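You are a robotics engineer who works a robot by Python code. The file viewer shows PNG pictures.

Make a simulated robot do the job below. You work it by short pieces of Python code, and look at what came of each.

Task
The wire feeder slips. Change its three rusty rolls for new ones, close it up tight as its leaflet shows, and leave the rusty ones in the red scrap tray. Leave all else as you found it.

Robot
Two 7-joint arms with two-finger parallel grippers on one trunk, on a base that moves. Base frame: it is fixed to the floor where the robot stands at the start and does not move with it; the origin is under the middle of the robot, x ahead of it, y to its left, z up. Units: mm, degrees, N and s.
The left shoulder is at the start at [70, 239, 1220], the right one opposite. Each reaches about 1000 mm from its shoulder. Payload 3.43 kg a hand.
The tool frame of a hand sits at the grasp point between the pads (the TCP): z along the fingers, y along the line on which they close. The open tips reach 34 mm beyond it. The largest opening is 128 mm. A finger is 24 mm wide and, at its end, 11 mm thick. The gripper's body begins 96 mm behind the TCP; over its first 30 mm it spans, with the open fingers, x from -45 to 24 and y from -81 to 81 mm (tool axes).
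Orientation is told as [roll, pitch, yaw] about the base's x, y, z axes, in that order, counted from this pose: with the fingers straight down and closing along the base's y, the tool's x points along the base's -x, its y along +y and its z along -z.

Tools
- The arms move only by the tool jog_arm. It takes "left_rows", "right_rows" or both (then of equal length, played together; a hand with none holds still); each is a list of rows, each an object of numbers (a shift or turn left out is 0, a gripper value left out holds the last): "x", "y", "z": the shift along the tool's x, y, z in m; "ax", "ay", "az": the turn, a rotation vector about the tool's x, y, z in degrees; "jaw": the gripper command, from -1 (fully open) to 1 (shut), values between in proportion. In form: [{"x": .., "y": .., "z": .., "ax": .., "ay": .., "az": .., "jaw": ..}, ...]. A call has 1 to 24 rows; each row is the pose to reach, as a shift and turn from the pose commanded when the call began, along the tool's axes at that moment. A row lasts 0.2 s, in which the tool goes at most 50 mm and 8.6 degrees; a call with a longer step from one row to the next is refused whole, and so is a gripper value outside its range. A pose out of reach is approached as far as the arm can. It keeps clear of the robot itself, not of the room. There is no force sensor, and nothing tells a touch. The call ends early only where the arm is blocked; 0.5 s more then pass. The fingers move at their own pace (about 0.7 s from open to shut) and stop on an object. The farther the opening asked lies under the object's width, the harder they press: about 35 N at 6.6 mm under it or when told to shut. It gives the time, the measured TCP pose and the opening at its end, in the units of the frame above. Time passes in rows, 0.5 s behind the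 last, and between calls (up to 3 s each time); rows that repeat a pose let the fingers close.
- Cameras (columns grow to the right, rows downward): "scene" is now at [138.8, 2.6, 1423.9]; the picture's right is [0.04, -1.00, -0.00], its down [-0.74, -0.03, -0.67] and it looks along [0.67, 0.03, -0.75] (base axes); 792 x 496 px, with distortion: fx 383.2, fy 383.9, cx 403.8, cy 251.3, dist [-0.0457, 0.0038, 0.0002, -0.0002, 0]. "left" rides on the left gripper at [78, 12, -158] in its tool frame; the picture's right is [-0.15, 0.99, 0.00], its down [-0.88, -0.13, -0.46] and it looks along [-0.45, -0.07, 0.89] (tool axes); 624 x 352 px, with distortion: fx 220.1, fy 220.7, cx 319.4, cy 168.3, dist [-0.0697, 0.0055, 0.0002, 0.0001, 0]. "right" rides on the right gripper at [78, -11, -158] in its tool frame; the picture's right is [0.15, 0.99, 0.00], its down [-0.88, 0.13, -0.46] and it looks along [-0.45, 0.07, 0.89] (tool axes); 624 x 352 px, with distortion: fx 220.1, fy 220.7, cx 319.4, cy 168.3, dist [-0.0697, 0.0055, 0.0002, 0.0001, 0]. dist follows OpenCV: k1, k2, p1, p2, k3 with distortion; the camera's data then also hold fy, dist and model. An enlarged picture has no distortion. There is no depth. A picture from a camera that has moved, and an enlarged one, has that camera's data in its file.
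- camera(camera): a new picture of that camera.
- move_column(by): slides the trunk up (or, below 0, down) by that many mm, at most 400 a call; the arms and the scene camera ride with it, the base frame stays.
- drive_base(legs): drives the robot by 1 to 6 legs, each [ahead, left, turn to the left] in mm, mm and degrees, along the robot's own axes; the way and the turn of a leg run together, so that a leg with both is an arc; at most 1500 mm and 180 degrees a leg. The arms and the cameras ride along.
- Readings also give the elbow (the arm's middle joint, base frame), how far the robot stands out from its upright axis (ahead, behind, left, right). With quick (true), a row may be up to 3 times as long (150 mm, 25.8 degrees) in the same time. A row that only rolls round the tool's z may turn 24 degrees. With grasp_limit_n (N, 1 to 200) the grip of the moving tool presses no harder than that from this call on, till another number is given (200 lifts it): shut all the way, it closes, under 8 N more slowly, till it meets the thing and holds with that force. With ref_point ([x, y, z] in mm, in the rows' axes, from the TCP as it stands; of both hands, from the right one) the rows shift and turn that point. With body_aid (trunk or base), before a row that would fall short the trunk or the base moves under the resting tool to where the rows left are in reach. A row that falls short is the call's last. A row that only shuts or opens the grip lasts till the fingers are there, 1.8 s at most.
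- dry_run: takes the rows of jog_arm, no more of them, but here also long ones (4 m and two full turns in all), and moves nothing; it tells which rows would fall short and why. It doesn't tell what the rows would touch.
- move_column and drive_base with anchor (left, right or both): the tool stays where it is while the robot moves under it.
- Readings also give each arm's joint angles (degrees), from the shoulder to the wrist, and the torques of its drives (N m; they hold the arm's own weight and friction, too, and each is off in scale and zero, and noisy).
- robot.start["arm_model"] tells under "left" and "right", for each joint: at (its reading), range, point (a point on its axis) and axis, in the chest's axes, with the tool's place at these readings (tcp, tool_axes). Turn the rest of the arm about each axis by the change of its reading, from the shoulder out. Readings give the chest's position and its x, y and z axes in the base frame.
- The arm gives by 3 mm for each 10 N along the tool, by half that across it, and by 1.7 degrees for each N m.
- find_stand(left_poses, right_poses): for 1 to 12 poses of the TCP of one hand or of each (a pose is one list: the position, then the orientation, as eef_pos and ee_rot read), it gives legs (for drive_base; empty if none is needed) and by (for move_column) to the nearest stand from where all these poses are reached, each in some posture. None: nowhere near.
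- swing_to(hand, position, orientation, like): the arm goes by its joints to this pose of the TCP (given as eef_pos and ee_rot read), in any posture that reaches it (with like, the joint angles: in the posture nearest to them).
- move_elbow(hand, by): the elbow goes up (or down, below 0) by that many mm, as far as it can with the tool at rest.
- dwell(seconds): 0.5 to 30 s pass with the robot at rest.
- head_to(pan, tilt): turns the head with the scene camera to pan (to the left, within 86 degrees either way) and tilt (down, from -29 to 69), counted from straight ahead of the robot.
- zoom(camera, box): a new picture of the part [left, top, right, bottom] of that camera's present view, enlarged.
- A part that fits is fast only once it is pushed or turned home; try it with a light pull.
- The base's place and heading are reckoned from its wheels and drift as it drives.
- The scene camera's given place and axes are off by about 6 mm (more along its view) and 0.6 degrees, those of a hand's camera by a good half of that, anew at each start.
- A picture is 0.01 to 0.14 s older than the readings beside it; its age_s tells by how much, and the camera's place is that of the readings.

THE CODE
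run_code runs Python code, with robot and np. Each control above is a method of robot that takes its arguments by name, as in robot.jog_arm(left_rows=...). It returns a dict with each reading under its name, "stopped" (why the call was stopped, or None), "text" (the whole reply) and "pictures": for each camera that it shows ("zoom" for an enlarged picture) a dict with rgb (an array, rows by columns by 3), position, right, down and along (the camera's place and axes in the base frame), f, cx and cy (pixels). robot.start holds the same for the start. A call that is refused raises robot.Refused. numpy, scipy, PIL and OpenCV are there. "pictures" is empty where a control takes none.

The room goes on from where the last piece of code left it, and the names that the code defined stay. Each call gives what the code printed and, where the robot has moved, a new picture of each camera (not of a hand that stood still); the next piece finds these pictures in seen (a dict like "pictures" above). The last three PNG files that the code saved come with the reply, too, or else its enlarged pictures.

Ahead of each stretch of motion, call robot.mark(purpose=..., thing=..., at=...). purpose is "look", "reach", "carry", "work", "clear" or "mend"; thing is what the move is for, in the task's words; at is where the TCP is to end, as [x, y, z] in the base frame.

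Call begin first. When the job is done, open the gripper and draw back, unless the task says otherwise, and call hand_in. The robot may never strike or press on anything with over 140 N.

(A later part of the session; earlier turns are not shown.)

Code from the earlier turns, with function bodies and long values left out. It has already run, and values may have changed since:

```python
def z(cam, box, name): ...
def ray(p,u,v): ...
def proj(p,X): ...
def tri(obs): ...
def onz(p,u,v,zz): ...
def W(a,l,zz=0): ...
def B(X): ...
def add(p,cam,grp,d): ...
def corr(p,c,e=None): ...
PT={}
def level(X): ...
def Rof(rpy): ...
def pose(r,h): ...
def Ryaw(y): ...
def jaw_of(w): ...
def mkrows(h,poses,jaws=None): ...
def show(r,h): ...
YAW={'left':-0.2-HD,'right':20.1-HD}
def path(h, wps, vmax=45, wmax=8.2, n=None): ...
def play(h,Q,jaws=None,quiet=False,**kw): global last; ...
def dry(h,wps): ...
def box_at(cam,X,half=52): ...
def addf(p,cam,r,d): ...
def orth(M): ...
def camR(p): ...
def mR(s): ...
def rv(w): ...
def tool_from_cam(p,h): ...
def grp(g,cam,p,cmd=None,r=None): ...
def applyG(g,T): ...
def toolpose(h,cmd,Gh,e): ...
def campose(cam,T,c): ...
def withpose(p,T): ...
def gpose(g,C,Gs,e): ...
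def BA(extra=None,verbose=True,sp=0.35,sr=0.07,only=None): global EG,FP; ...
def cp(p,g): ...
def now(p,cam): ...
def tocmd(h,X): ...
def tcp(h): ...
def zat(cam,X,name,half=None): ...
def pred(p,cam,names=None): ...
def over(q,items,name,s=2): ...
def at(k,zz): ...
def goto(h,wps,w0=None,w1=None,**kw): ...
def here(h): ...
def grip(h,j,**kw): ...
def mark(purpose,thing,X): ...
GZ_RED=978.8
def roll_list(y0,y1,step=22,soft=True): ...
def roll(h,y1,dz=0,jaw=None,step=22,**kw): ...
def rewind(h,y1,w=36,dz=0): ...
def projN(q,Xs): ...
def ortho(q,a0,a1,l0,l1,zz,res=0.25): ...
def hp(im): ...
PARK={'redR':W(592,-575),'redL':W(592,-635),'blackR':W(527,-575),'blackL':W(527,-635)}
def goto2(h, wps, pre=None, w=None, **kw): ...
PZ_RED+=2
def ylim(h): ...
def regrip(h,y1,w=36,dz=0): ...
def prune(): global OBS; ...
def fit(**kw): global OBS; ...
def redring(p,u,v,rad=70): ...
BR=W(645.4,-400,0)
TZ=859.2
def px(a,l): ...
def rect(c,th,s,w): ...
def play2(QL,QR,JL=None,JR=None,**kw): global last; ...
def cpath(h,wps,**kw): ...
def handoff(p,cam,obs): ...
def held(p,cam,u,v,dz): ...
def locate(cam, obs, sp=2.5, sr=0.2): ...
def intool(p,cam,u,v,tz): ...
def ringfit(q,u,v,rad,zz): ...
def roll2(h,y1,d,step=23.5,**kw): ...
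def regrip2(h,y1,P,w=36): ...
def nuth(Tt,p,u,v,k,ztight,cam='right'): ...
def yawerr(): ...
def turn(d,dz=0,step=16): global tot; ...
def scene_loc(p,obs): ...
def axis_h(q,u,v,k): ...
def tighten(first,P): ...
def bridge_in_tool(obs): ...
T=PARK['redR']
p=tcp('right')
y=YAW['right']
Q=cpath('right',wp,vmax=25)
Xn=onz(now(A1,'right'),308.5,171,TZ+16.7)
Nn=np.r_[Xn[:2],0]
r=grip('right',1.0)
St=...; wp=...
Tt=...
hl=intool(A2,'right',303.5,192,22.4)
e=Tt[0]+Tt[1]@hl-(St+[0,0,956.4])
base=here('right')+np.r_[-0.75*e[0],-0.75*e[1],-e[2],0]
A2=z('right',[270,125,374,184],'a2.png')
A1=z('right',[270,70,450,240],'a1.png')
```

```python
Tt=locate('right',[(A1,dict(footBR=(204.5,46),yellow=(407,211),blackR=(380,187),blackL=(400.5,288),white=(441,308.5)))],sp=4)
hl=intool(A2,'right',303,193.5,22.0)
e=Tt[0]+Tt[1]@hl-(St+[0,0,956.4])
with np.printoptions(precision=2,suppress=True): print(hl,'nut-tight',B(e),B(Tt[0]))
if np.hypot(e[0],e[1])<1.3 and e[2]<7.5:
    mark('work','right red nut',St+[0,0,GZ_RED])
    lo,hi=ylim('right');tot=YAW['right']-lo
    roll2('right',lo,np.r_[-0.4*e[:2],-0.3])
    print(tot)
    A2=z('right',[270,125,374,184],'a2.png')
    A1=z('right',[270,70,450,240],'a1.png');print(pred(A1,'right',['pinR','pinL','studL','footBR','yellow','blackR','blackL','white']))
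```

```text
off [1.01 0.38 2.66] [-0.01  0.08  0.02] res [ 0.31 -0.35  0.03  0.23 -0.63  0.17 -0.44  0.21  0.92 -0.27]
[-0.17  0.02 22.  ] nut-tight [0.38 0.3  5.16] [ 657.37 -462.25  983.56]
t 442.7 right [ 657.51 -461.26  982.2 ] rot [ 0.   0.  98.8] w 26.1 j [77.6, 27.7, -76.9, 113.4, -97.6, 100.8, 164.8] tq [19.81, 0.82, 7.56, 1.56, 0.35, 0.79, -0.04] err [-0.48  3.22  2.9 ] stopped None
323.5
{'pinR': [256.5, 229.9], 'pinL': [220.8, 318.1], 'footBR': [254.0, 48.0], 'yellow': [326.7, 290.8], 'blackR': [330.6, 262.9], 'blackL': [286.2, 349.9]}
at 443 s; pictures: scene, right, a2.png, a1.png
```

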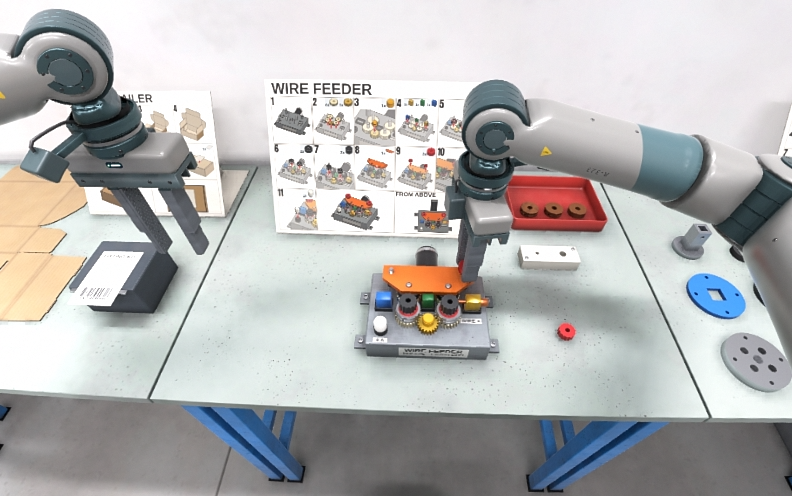

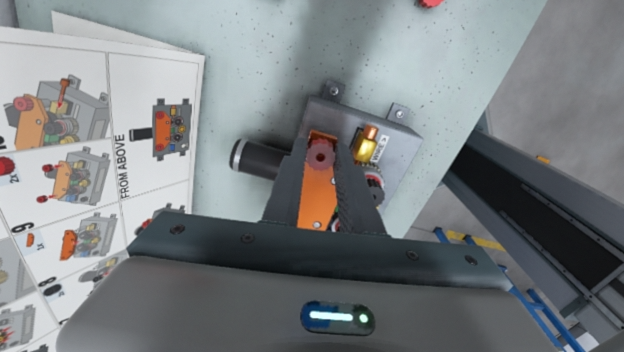

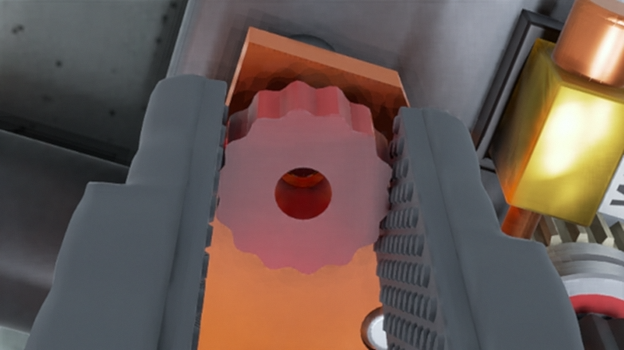

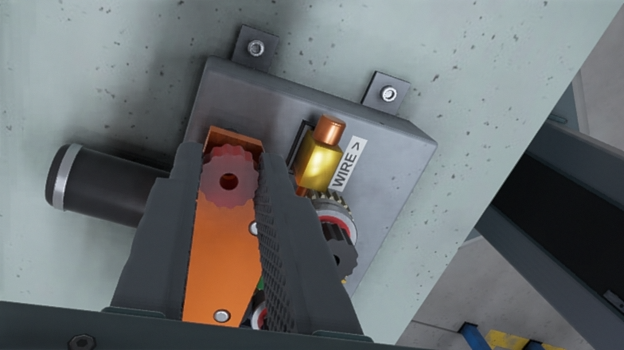

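```python
def tighten(first,P):
    lo,hi=ylim('right');regrip2('right',hi-2,tocmd('right',P))
    r=turn(first,-0.6,22)
    while r['right_joint torques'][6]<0.15 and not r['stopped'] and r['right_joint angles'][6]<122:
        r=turn(36,-0.12,18)
    if r['right_joint torques'][6]<0.15: return False
    peak=r['right_joint torques'][6];n=0
    while not r['stopped'] and r['right_joint angles'][6]<156 and n<9:
        r=turn(10);t=r['right_joint torques'][6];n+=1
        if (t<peak-0.05 and peak>0.6) or t>1.3: return True
        peak=max(peak,t)
    return None
for zz in (982.0,981.0,980.0):
    lo,hi=ylim('right')
    regrip2('right',hi-2,tocmd('right',St+W(0.0,0.0,zz)))
    lo,hi=ylim('right');tot+=YAW['right']-lo
    r=roll2('right',lo,np.array([0,0,-1.3]))
    if r['stopped'] or r['right_joint torques'][6]>0.2: break
print(tot)
K0=z('right',[270,125,374,184],'k0.png')
if not r['stopped'] and r['right_joint torques'][6]<0.2:
    res=tighten(1490-tot,St+W(0,0,979.3));print(res)
A2=z('right',[270,125,374,184],'a2.png')
A3=z('scene',[385,245,517,328],'a3.png')
```

```text
t 447.2 right [ 657.18 -462.74  982.1 ] rot [ 0.  -0.2 65.3] w 24.5 j [85.3, 28.8, -87.0, 113.5, -93.8, 92.1, -160.8] tq [21.94, 0.19, 10.09, 0.63, -0.01, 0.15, -0.16] err [-1.57  1.36  1.41] stopped None
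t 450.8 right [ 657.35 -462.27  981.6 ] rot [ 0.2  0.  98.5] w 24.5 j [77.3, 27.6, -76.9, 113.2, -97.6, 100.9, 164.9] tq [21.14, 0.22, 8.73, 1.39, 0.1, 0.27, -0.06] err [-1.4   1.82  2.21] stopped None
t 455.1 right [ 656.66 -462.98  979.6 ] rot [-0.1 -0.1 65.3] w 25.6 j [84.7, 28.9, -87.2, 113.7, -94.5, 91.8, -160.9] tq [21.82, -0.23, 9.94, 0.99, -0.01, 0.13, -0.14] err [-2.08  1.12 -0.09] stopped None
t 458.8 right [ 657.73 -463.26  979.  ] rot [-0.3  0.2 98.5] w 25.6 j [76.4, 27.6, -76.5, 113.6, -98.9, 101.3, 164.9] tq [21.78, -0.74, 9.62, 2.45, 0.28, -0.34, -0.1] err [-1.02  0.83  0.61] stopped None
t 463.1 right [ 657.85 -462.35  980.  ] rot [ 0.2  0.1 65.2] w 26.2 j [85.3, 28.6, -88.0, 113.3, -94.0, 91.4, -160.9] tq [22.21, 0.19, 9.91, 0.66, -0.19, 0.26, -0.06] err [-0.9   1.75  1.31] stopped None
t 466.8 right [ 657.29 -462.14  977.8 ] rot [ 0.2  0.1 98.6] w 26.2 j [76.8, 27.6, -76.7, 113.3, -98.3, 101.0, 164.8] tq [22.03, -0.06, 9.57, 1.48, -0.29, 0.24, -0.11] err [-1.46  1.96  0.41] stopped None
1304.1
t 470.9 right [ 657.07 -462.17  978.3 ] rot [-0.1 -0.2 65.1] w 25.7 j [85.3, 28.8, -87.6, 113.6, -94.1, 91.5, -160.7] tq [22.48, -0.19, 9.28, 0.42, -0.01, 0.08, -0.2] err [-1.68  1.93  0.31] stopped None
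tot 1490 yaw -120.6 yawerr 0.3 tq7 0.09 w 25.7 j7 24.3 None
tot 1526 yaw -156.6 yawerr 1.1 tq7 0.55 w 25.4 j7 59.6 None
tot 1536 yaw -166.6 yawerr 0.9 tq7 0.34 w 26.4 j7 69.7 None
tot 1546 yaw -176.6 yawerr 0.5 tq7 0.14 w 25.8 j7 79.9 None
tot 1556 yaw -186.6 yawerr 0.0 tq7 -0.07 w 25.1 j7 90.3 None
tot 1566 yaw -196.6 yawerr 1.3 tq7 0.54 w 24.8 j7 99.1 None
tot 1576 yaw -206.6 yawerr 1.0 tq7 0.45 w 25.9 j7 109.4 None
tot 1586 yaw -216.6 yawerr 0.7 tq7 0.28 w 26.3 j7 119.4 None
tot 1596 yaw -226.6 yawerr 0.3 tq7 -0.02 w 25.5 j7 129.9 None
tot 1606 yaw -236.6 yawerr 0.9 tq7 0.29 w 24.4 j7 139.4 None
tot 1616 yaw -246.6 yawerr 1.3 tq7 0.53 w 25.4 j7 148.7 None
None
at 482 s; pictures: scene, right, k0.png, a2.png, a3.png
```

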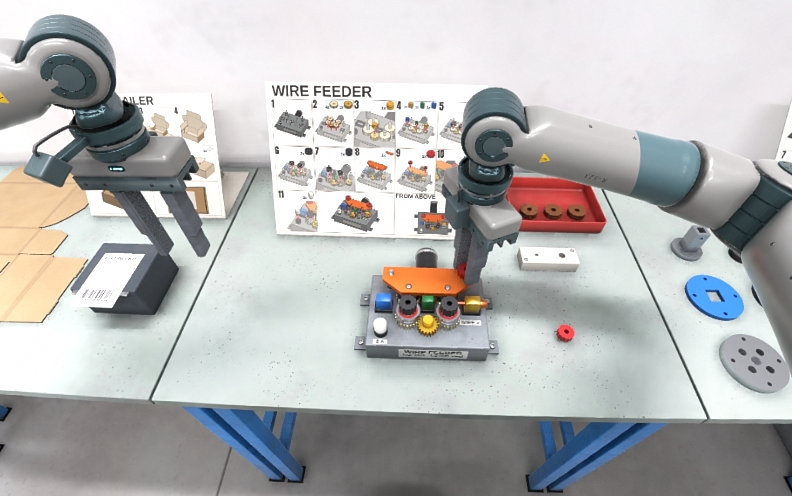

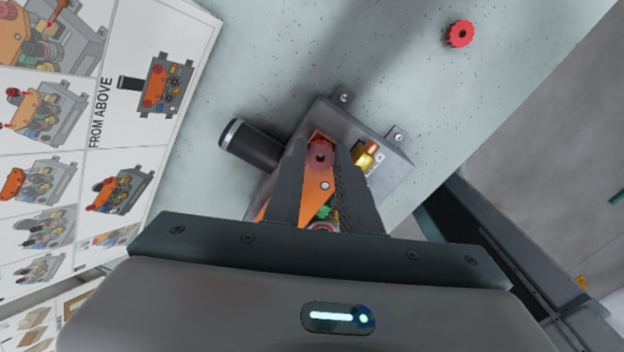

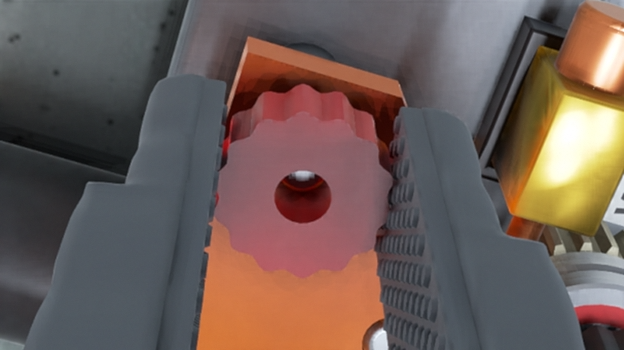

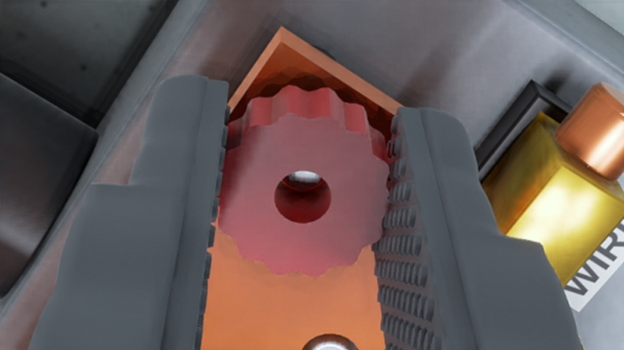

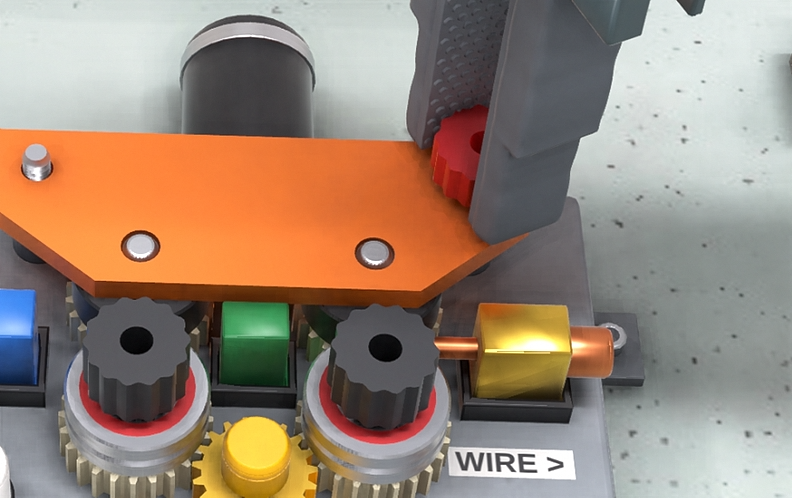

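```python
mark('clear','right red nut',St+[0,0,1010])
grip('right',jaw_of(38))
T=PARK['redL']
mark('reach','left red nut',T+[0,0,PZ_RED])
p=tcp('right');y=YAW['right']
wp=[(p+[0,0,10],y+2),(p+[0,0,30]+W(-2,-4),y+16),(W(620,-560,1008),-150),(T+W(4,12,972),-92),(T+[0,0,945],-78),(T+[0,0,924],-75)]
goto('right',wp,vmax=25)
A1=zat('right',T+[0,0,TZ+16.5],'a1.png');print(proj(now(A1,'right'),T+[0,0,TZ+16.5]))
S12=z('scene',[362,245,494,328],'s12.png')
```

```text
t 482.4 right [ 656.06 -463.18  979.4 ] rot [ -0.1   0.1 113.6] w 38.2 j [76.7, 27.8, -77.2, 113.5, -98.6, 100.5, 149.9] tq [21.84, -0.21, 9.54, 1.51, -0.17, 0.23, -0.16] err [-2.7   0.92  2.13] stopped None
t 488.0 right [ 592.84 -635.23  923.4 ] rot [ -0.1   0.1 -75.2] w 38.2 j [74.8, 54.9, -85.1, 128.7, -101.5, 89.4, -31.6] tq [16.69, 2.33, 8.91, 1.98, -0.04, 0.21, -0.16] err [-0.85  1.51  0.61] stopped None
[314.8 177.7]
at 488 s; pictures: scene, right, a1.png, s12.png
```

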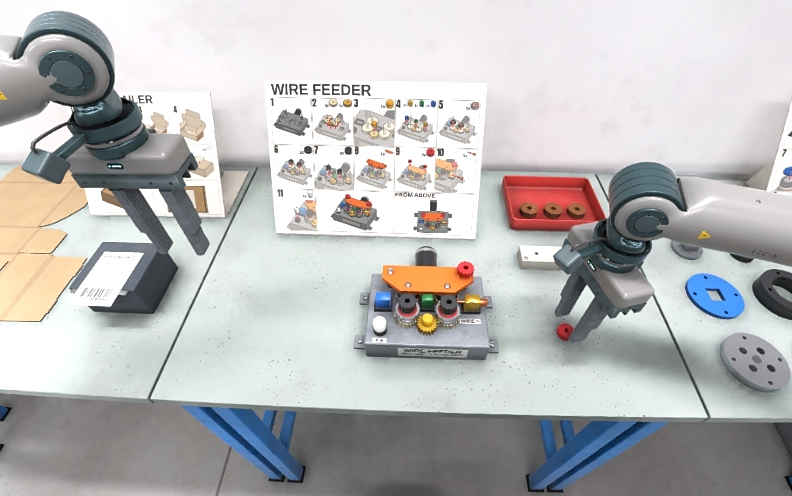

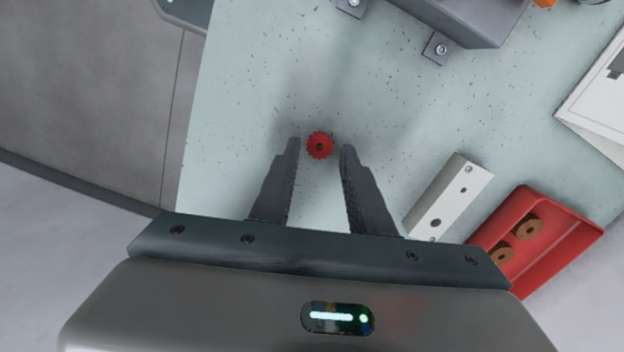

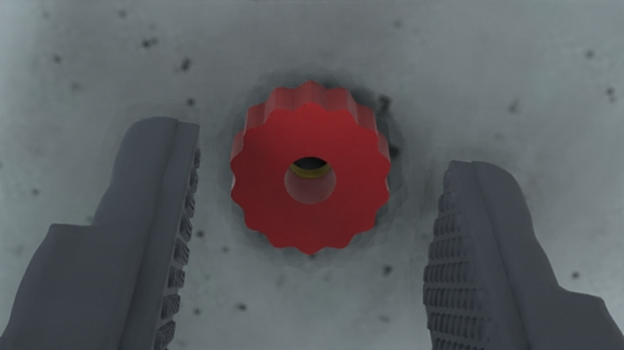

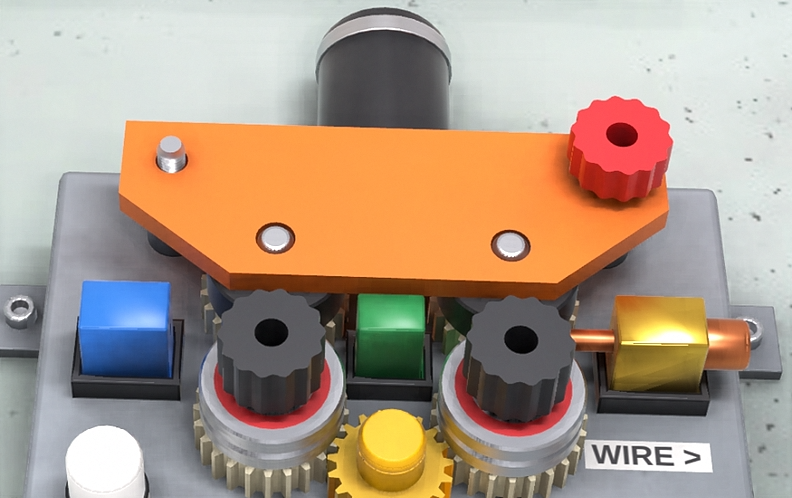

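```python
q=scene_loc(S12,dict(pinR=(510,243),pinL=(275.5,236.5),yellow=(391.5,436),footBL=(20,309),blackR=(520,339.5),blackL=(270,332.5)))
print('red R above first height',axis_h(q,621.5,134,'redR'),'studL',B(onz(q,170,143.5,947.4)),B(PT['redL']))
Xn=onz(now(A1,'right'),310.5,181,TZ+16.7);print(B(Xn))
Nn=np.r_[Xn[:2],0]
goto('right',[(Nn+[0,0,898.3],-75)],n=3)
r=grip('right',1.0)
if 22<r['right_grip_width']<29:
    St=at('redL',0)+W(-0.2,0)
    mark('carry','left red nut',St+[0,0,GZ_RED])
    wp=[(Nn+[0,0,918],-73),(Nn+W(6,15,995),-48),(W(625,-490,1022),-4),(St+W(-4,-25,1016),40),(St+[0,0,1002],50),(St+[0,0,992.5],50)]
    goto('right',wp,vmax=30)
    A2=z('right',[270,125,374,184],'a2.png')
    A1=z('right',[210,20,410,180],'a1.png');print(pred(A1,'right',['pinR','pinL','redR','footBL','yellow','blackR','blackL','white']))
```

```text
res [-0.2  0.5 -0.6  1.1  0.5  0.4 -0.2 -1.  -0.  -0.7  0.6 -0.3]
red R above first height -0.07 studL [ 658.2 -338.2  947.4] [ 658.3 -337.9  956.4]
[ 591.5 -635.8  875.9]
t 489.1 right [ 592.06 -635.9   898.4 ] rot [ -0.1   0.1 -75.2] w 38.2 j [72.1, 54.5, -86.2, 127.5, -104.8, 87.6, -32.1] tq [16.34, 3.06, 7.8, 2.46, -0.16, 0.05, -0.1] err [-1.22  1.65  1.31] stopped None
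t 489.6 right [ 592.32 -635.47  898.1 ] rot [ -0.1   0.1 -75.2] w 25.5 j [72.0, 54.6, -86.3, 127.5, -104.9, 87.6, -32.2] tq [16.53, 2.82, 8.83, 2.25, 0.01, 0.25, -0.09] err [-0.95  2.08  1.01] stopped None
t 493.6 right [ 658.41 -337.49  990.6 ] rot [-0.2 -0.1 50. ] w 25.5 j [85.0, 12.0, -85.8, 102.9, -94.6, 94.0, -139.6] tq [22.87, -0.41, 9.78, 1.3, -0.13, 0.08, -0.13] err [-1.57  2.15 -0.43] stopped None
{'pinR': [269.7, 56.0], 'pinL': [349.7, 195.9], 'redR': [155.0, 12.3], 'footBL': [372.3, 294.1], 'yellow': [428.3, 53.3], 'blackL': [435.6, 151.5], 'white': [516.4, 197.2]}
at 494 s; pictures: scene, right, a2.png, a1.png
```

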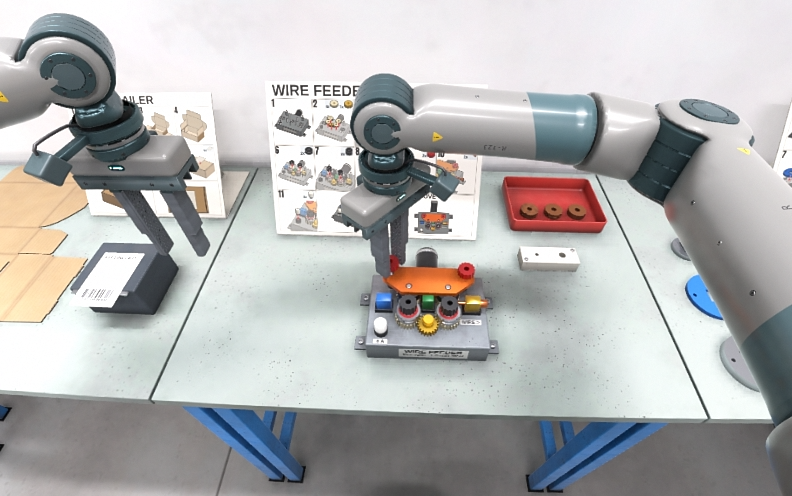

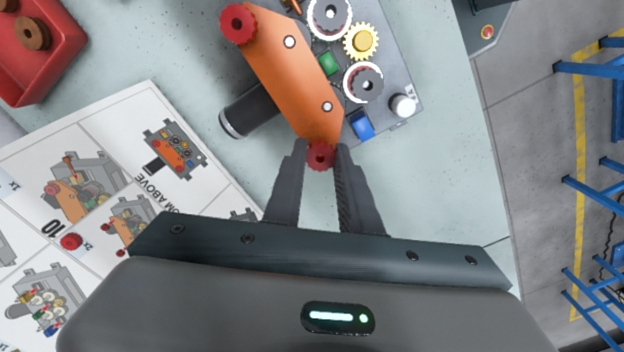

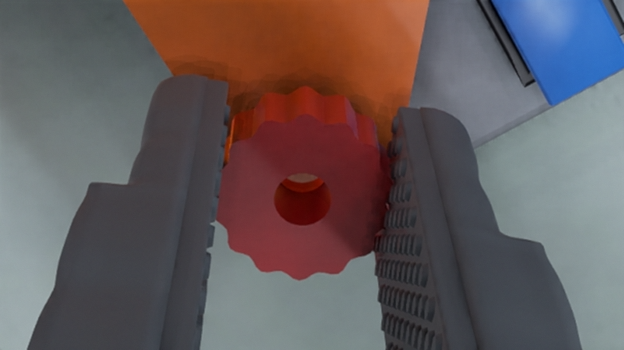

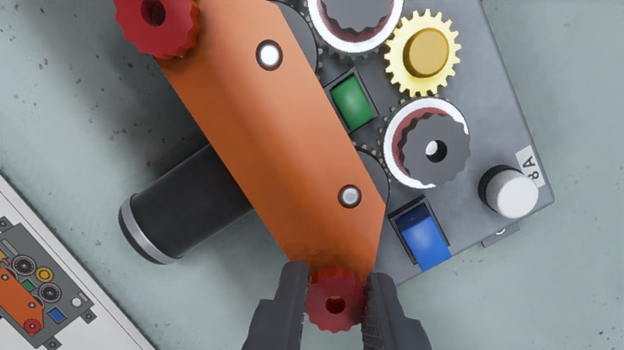

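```python
Tt=locate('right',[(A1,dict(pinR=(269,55),pinL=(350,195.5),redR=(153,11.5),yellow=(429,52.5),blackL=(436,151),white=(517.5,197.5)))],sp=4)
hl=intool(A2,'right',302.5,199.5,21.3)
e=Tt[0]+Tt[1]@hl-(St+[0,0,956.4])
with np.printoptions(precision=2,suppress=True): print(hl,'nut-tight',B(e),B(Tt[0]))
base=here('right')+np.r_[-0.75*e[0],-0.75*e[1],-e[2],0]
play('right',[base+[0,0,d,0] for d in (11,8.5,6,3.5)])
A2=z('right',[270,125,374,184],'a2.png')
A1=z('right',[210,20,410,180],'a1.png')
```

```text
off [ 0.08  0.21 -1.33] [ 0.01 -0.02 -0.03] res [ 0.01  0.18 -0.27  0.52  0.31 -0.37 -0.26 -0.2   0.21  0.26 -0.09 -0.34]
[-0.86  0.04 21.3 ] nut-tight [ 0.56  0.93 13.47] [ 658.16 -337.71  991.17]
t 494.7 right [ 658.47 -338.47  983.8 ] rot [-0.2 -0.2 49.9] w 25.2 j [84.3, 12.0, -86.3, 102.9, -95.5, 93.5, -139.6] tq [22.71, -2.03, 9.12, 1.72, 0.16, -0.02, -0.12] err [-1.09  1.87  2.74] stopped None
at 495 s; pictures: scene, right, a2.png, a1.png
```

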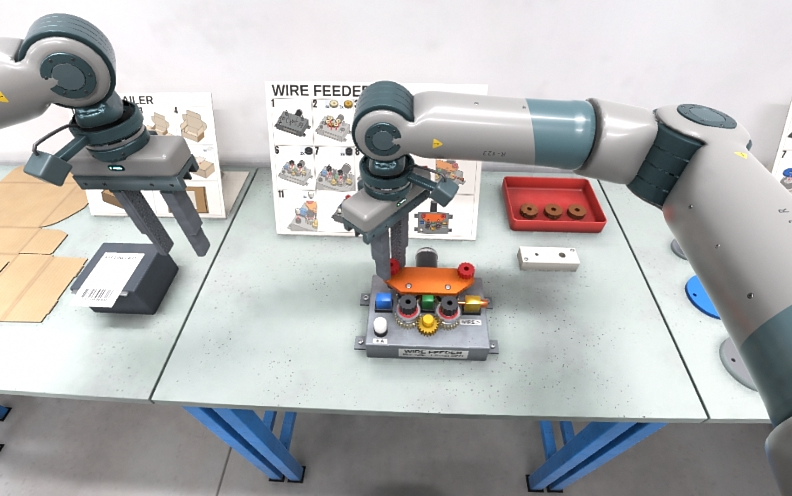

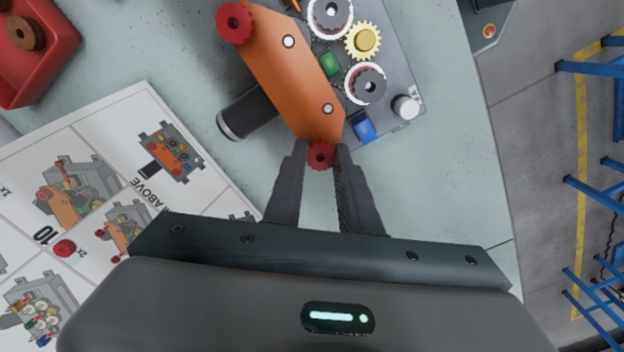

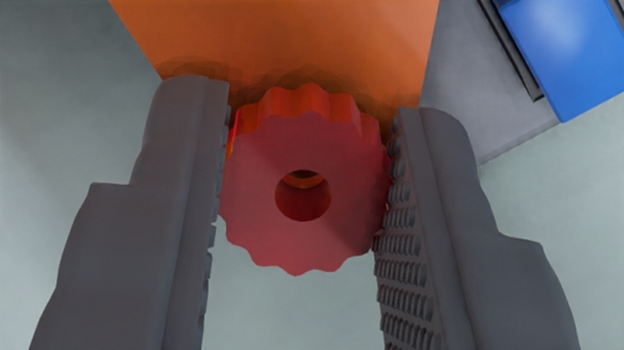

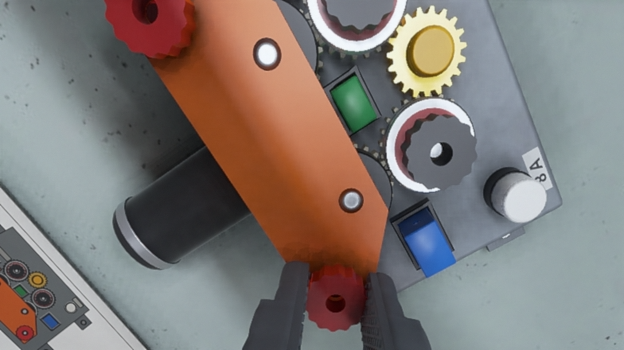

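```python
Tt=locate('right',[(A1,dict(pinR=(266.5,54),pinL=(352,200),redR=(145,9),yellow=(434.5,51),blackL=(441.5,153.5),white=(526,201.5)))],sp=4)
hl=intool(A2,'right',303,196,21.3)
e=Tt[0]+Tt[1]@hl-(St+[0,0,956.4])
with np.printoptions(precision=2,suppress=True): print(hl,'nut-tight',B(e),B(Tt[0]))
if np.hypot(e[0],e[1])<1.3 and e[2]<7.5:
    mark('work','left red nut',St+[0,0,GZ_RED])
    lo,hi=ylim('right');tot=YAW['right']-lo
    roll2('right',lo,W(0.2,0.4,-1.8))
    print(tot)
    A2=z('right',[270,125,374,184],'a2.png')
    A1=z('right',[230,20,450,200],'a1.png');print(pred(A1,'right',['pinR','pinL','redR','footBL','yellow','blackR','blackL','white']))
    A3=z('scene',[362,245,494,328],'a3.png')
```

```text
off [ 0.9   0.47 -0.3 ] [ 0.01 -0.05 -0.17] res [ 0.59  0.24 -0.47  0.57  0.2  -0.84 -0.63 -0.18  0.45  0.66 -0.29 -0.29]
[-0.27  0.03 21.3 ] nut-tight [0.59 0.03 4.53] [ 658.55 -338.13  982.23]
t 498.5 right [ 656.88 -337.88  981.6 ] rot [ -0.1   0.2 104.4] w 25.0 j [80.4, 11.4, -81.2, 102.5, -98.1, 98.8, 165.2] tq [20.58, -2.59, 8.24, 1.17, 0.01, -0.52, -0.07] err [-2.88  2.06  2.34] stopped None
305.6
{'pinR': [409.0, 97.2], 'pinL': [341.3, 224.0], 'footBL': [246.8, 273.7], 'yellow': [462.8, 206.2], 'blackR': [496.2, 138.7], 'blackL': [415.9, 262.9], 'white': [404.4, 324.8]}
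at 498 s; pictures: scene, right, a2.png, a1.png, a3.png
```

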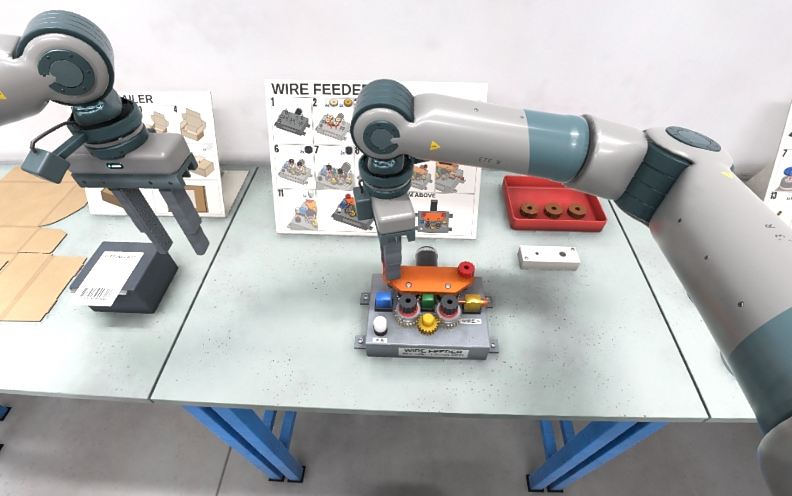

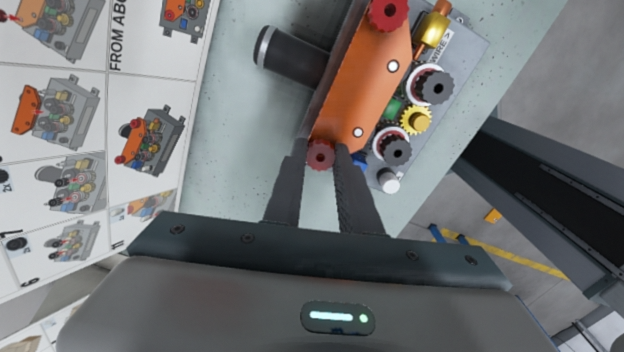

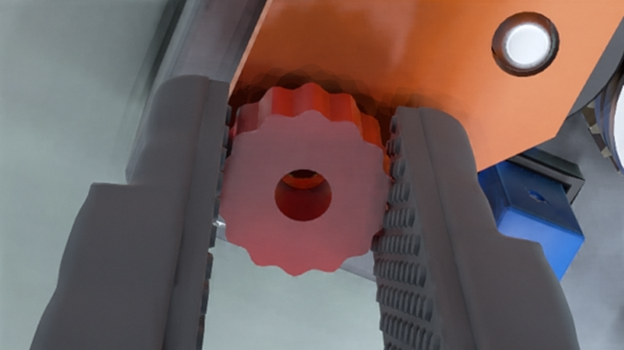

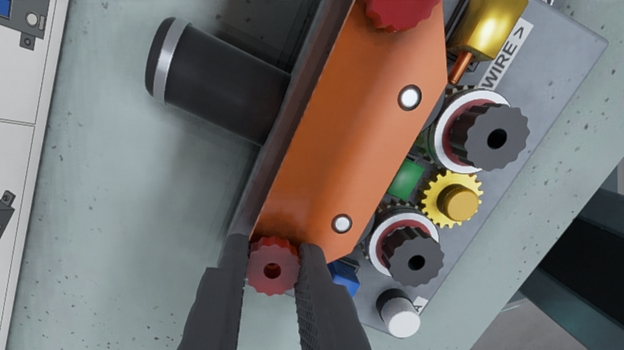

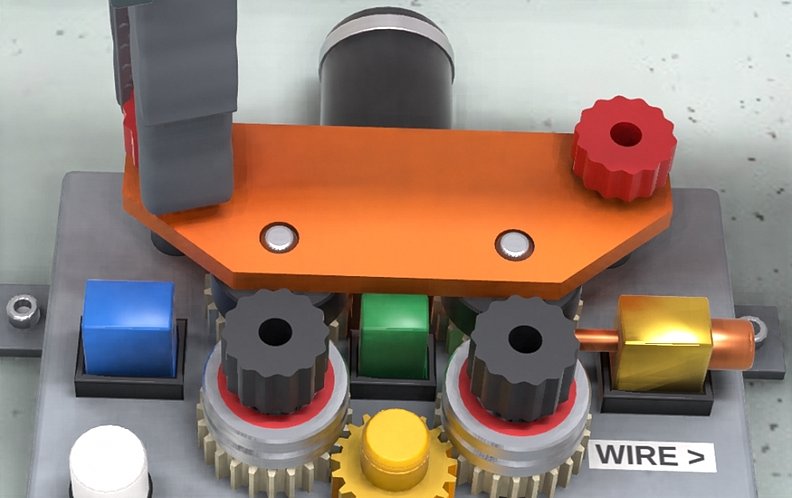

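```python
Tt=locate('right',[(A2,dict(pinL=(528,45))),(A1,dict(pinR=(410,97.5),pinL=(342,223.5),yellow=(463,206.5),blackR=(497,138.5),blackL=(416.5,263),white=(404.5,324)))],sp=4)
nuth(Tt,A2,303,195.5,'redL',956.4)
def tighten(first,P):
    lo,hi=ylim('right');regrip2('right',hi-2,tocmd('right',P))
    r=turn(first,-0.6,22)
    while r['right_joint torques'][6]<0.05 and not r['stopped'] and r['right_joint angles'][6]<122:
        r=turn(30,-0.12,15)
    if r['right_joint torques'][6]<0.05: return False
    peak=r['right_joint torques'][6];n=0
    while not r['stopped'] and r['right_joint angles'][6]<156 and n<8:
        r=turn(10);t=r['right_joint torques'][6];n+=1
        if (t<peak-0.05 and peak>=0.53) or t>1.3: return True
        peak=max(peak,t)
    return None
for zz in (982.0,981.0,980.0):
    lo,hi=ylim('right')
    regrip2('right',hi-2,tocmd('right',St+W(0.0,0.0,zz)))
    lo,hi=ylim('right');tot+=YAW['right']-lo
    r=roll2('right',lo,np.array([0,0,-1.3]))
    if r['stopped'] or r['right_joint torques'][6]>0.2: break
print(tot)
if not r['stopped'] and r['right_joint torques'][6]<0.2:
    res=tighten(1490-tot,St+W(0,0,979.3));print(res)
A2=z('right',[270,125,374,184],'a2.png')
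A3=z('scene',[362,245,494,328],'a3.png')
```

```text
off [0.74 0.09 0.75] [-0.01  0.04  0.02] res [-0.38 -0.31 -0.01  0.16  0.36  0.41  0.41 -0.3  -0.18  0.54  0.18 -0.27
  0.55  0.42]
nut above tight 3.67 side [0.15 0.07] tcp [ 658.58 -338.11  981.48]
t 503.2 right [ 658.68 -337.05  980.2 ] rot [ 0.1 -0.1 71.4] w 25.1 j [87.4, 12.0, -89.8, 102.5, -92.8, 90.0, -161.1] tq [23.4, -1.89, 9.72, 1.82, 0.39, 0.07, -0.14] err [-1.33  2.6  -0.33] stopped None
t 506.9 right [ 657.71 -337.65  980.6 ] rot [  0.    0.  104.2] w 24.4 j [80.5, 11.5, -81.3, 102.6, -98.0, 98.4, 165.4] tq [23.21, -2.4, 10.62, 2.05, -0.17, -0.79, -0.13] err [-2.3   2.    1.37] stopped None
t 511.9 right [ 658.13 -337.38  980.8 ] rot [ 0.  -0.2 71.7] w 26.1 j [87.4, 12.2, -90.5, 102.6, -93.1, 89.3, -161.4] tq [23.16, 0.74, 9.67, 0.98, 0.41, 0.79, -0.16] err [-1.88  2.27  1.27] stopped None
t 515.7 right [ 658.14 -337.07  979.5 ] rot [  0.1  -0.1 104.7] w 26.1 j [80.3, 11.6, -81.4, 102.5, -98.0, 98.3, 164.8] tq [24.57, -1.25, 11.05, 1.06, -0.28, 0.34, -0.08] err [-1.87  2.59  1.27] stopped None
t 520.1 right [ 658.26 -338.18  979.8 ] rot [ 0.  -0.2 71.3] w 26.1 j [87.4, 12.2, -90.1, 102.7, -92.9, 89.7, -161.0] tq [23.44, -0.06, 10.16, 0.59, -0.16, 0.12, -0.23] err [-1.75  1.48  1.27] stopped None
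t 523.8 right [ 658.4  -338.66  977.5 ] rot [  0.   -0.1 104.2] w 26.1 j [80.5, 11.7, -81.8, 102.6, -98.0, 97.8, 165.2] tq [23.38, -1.23, 9.76, 1.14, -0.24, 0.32, -0.1] err [-1.61  1.    0.27] stopped None
1287.1
t 528.1 right [ 658.83 -338.07  979.  ] rot [-0.1  0.  71.6] w 25.2 j [87.6, 12.2, -90.5, 102.7, -92.9, 89.5, -161.3] tq [23.13, 0.02, 10.58, 0.31, 0.05, 0.01, -0.23] err [-1.18  1.59  1.17] stopped None
tot 1490 yaw -131.4 yawerr 0.8 tq7 0.34 w 26.2 j7 40.7 None
tot 1500 yaw -141.4 yawerr 0.7 tq7 0.17 w 26.0 j7 50.8 None
tot 1510 yaw -151.4 yawerr 0.5 tq7 0.0 w 25.0 j7 61.0 None
tot 1520 yaw -161.4 yawerr 1.6 tq7 0.59 w 24.4 j7 70.0 None
tot 1530 yaw -171.4 yawerr 1.7 tq7 0.76 w 24.6 j7 79.7 None
tot 1540 yaw -181.4 yawerr 1.1 tq7 0.42 w 26.0 j7 90.1 None
True
at 535 s; pictures: scene, right, a2.png, a3.png
```

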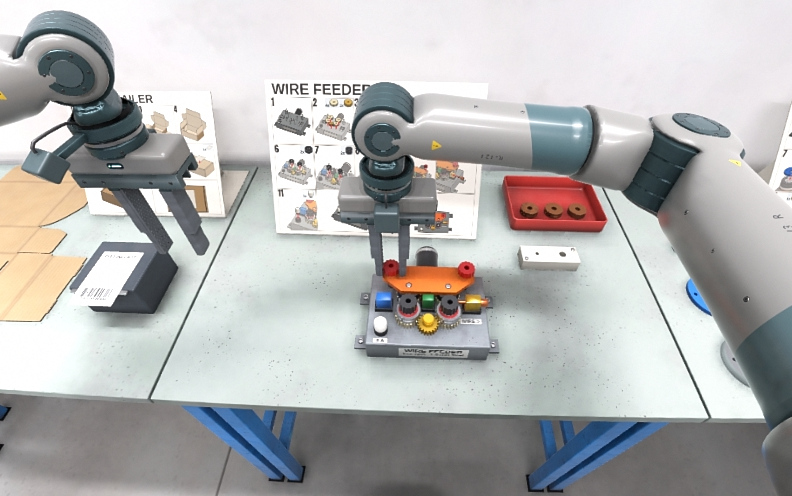

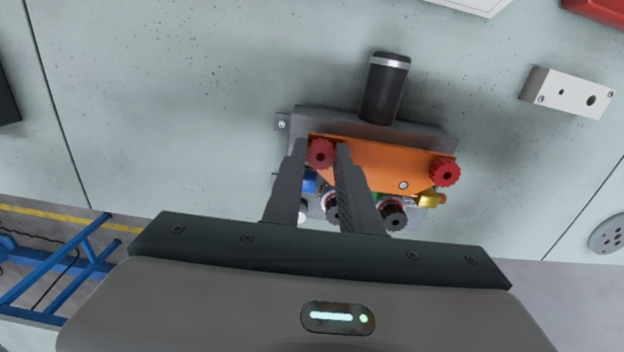

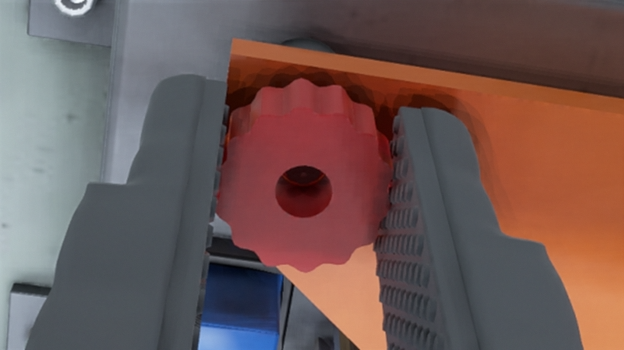

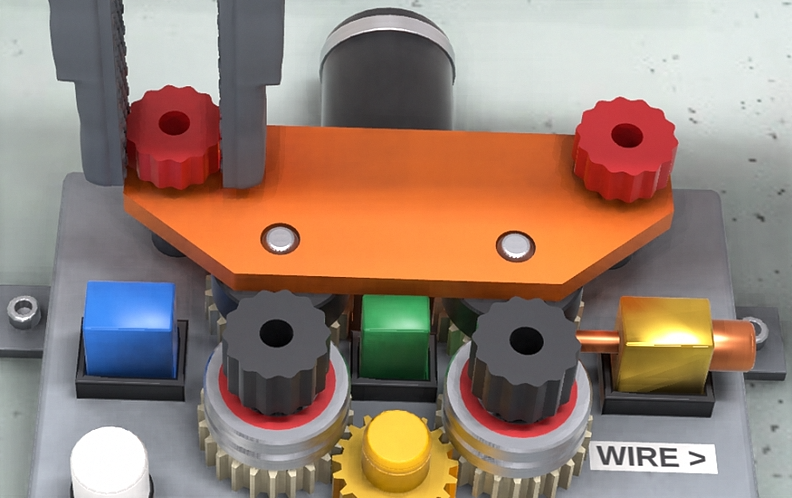

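```python
END=W(560,-620,1110)
mark('clear','wire feeder',END)
grip('right',jaw_of(38))
p=tcp('right');y=YAW['right']
QR=cpath('right',[(p+[0,0,10],y),(p+[0,0,45]+W(-4,-10),y+8),(END,-100)],vmax=34)
JR=[jaw_of(w) for w in np.interp(np.arange(len(QR)),[3,9],[38,128.1])]
QL=[here('left')]*len(QR)
play2(QL,QR,[jaw_of(w) for w in np.interp(np.arange(len(QR)),[3,9],[45,128.1])],JR)
F1=z('scene',[362,245,494,345],'f1.png')
F2=z('scene',[480,160,630,280],'f2.png')
F3=zat('right',W(610,-400,935),'f3.png',75)
```

```text
t 535.5 right [ 657.62 -337.3   979.2 ] rot [   0.2    0.3 -181.4] w 37.7 j [82.9, 11.9, -84.8, 102.8, -96.5, 95.2, 91.5] tq [23.87, -1.54, 9.8, 1.33, -0.13, 0.18, -0.11] err [-2.39  2.36  1.97] stopped None
t 538.9 left [ 616.72  -42.61 1069.5 ] rot [-0.2 -0.4 -0.7] w 128.0 j [100.1, 63.9, -91.6, 123.2, -82.5, 93.4, -121.0] tq [13.62, -3.53, 6.97, -0.65, 0.24, -0.38, 0.0] err [-2.23 -1.14 -0.28] stopped None
t 538.9 right [ 558.65 -620.13 1109.3 ] rot [  -0.1    0.2 -100. ] w 127.6 j [92.5, 52.8, -72.9, 133.5, -75.6, 102.5, 2.4] tq [16.28, -1.25, 7.74, -1.96, -0.22, 0.07, -0.1] err [-2.66  1.31  0.6 ] stopped None
at 539 s; pictures: scene, right, left, f1.png, f2.png, f3.png
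```

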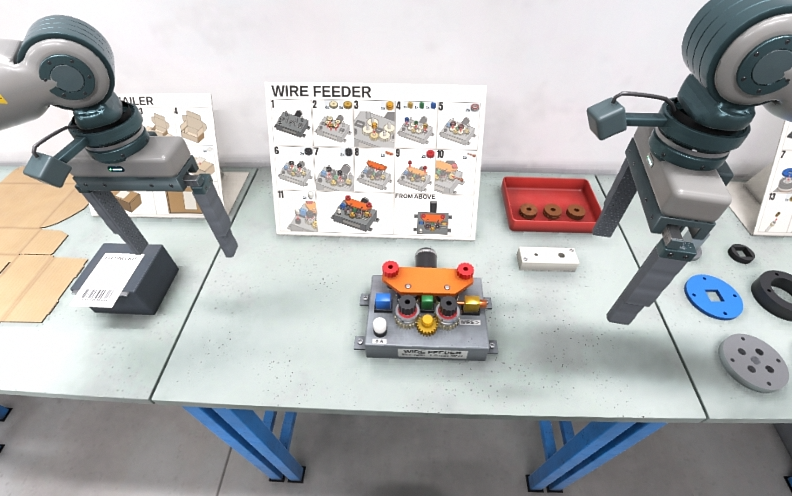

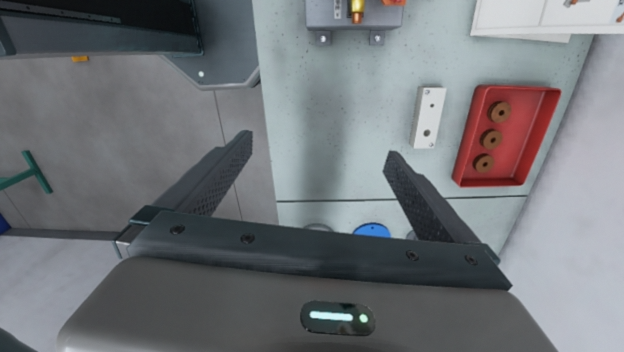

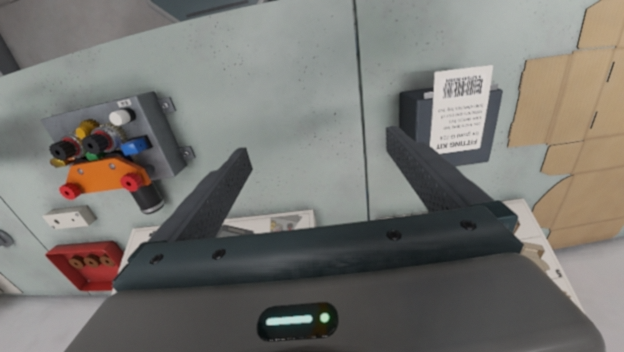

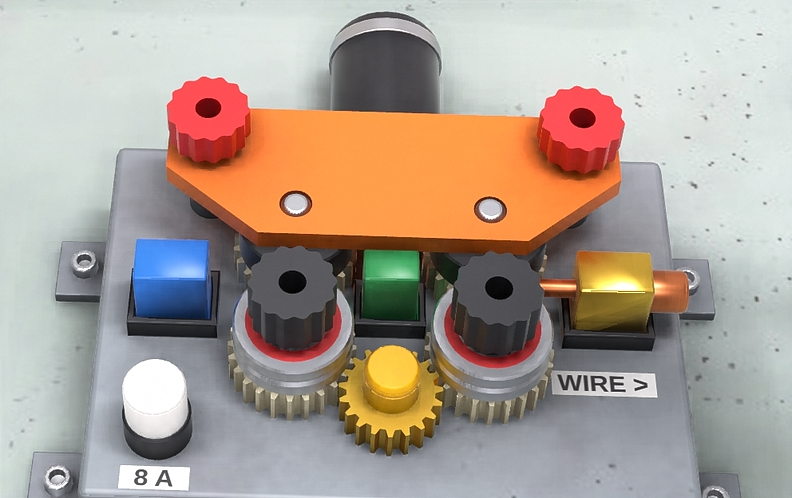

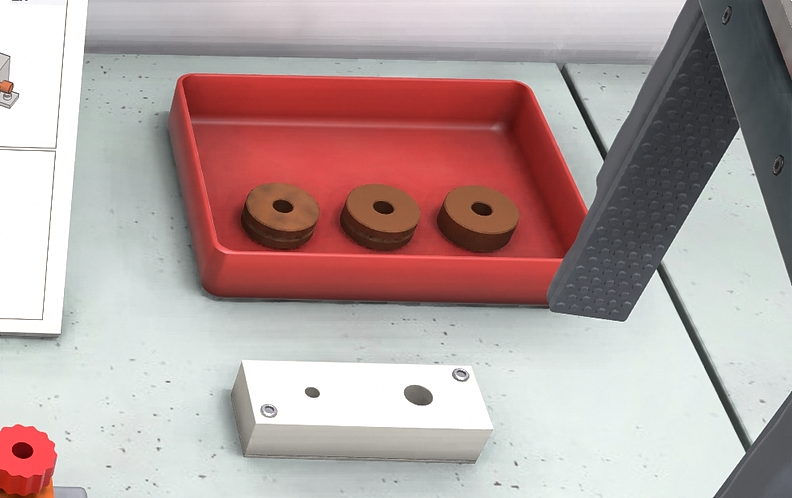

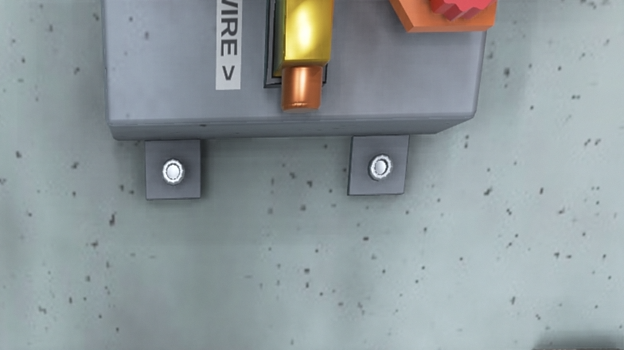

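```python
q=scene_loc(F1,dict(pinR=(490,208),pinL=(296,202),yellow=(392,367),footBL=(84,260),white=(154,381),footBR=(691,277)))
print({k:axis_h(q,*uv,k) for k,uv in dict(redL=(208,107),redR=(581.5,117.5),blackL=(292,282),blackR=(498,287.5)).items()})
```

```text
res [ 1.3 -1.3  0.2 -0.7  0.7 -0.2  0.8 -1.  -0.4  2.4 -2.6  0.7]
{'redL': -0.68, 'redR': -1.11, 'blackL': -1.14, 'blackR': -0.89}
at 539 s; pictures: none, as the robot has not moved
```

Request:
hand_in()

```text
Handed in.
```

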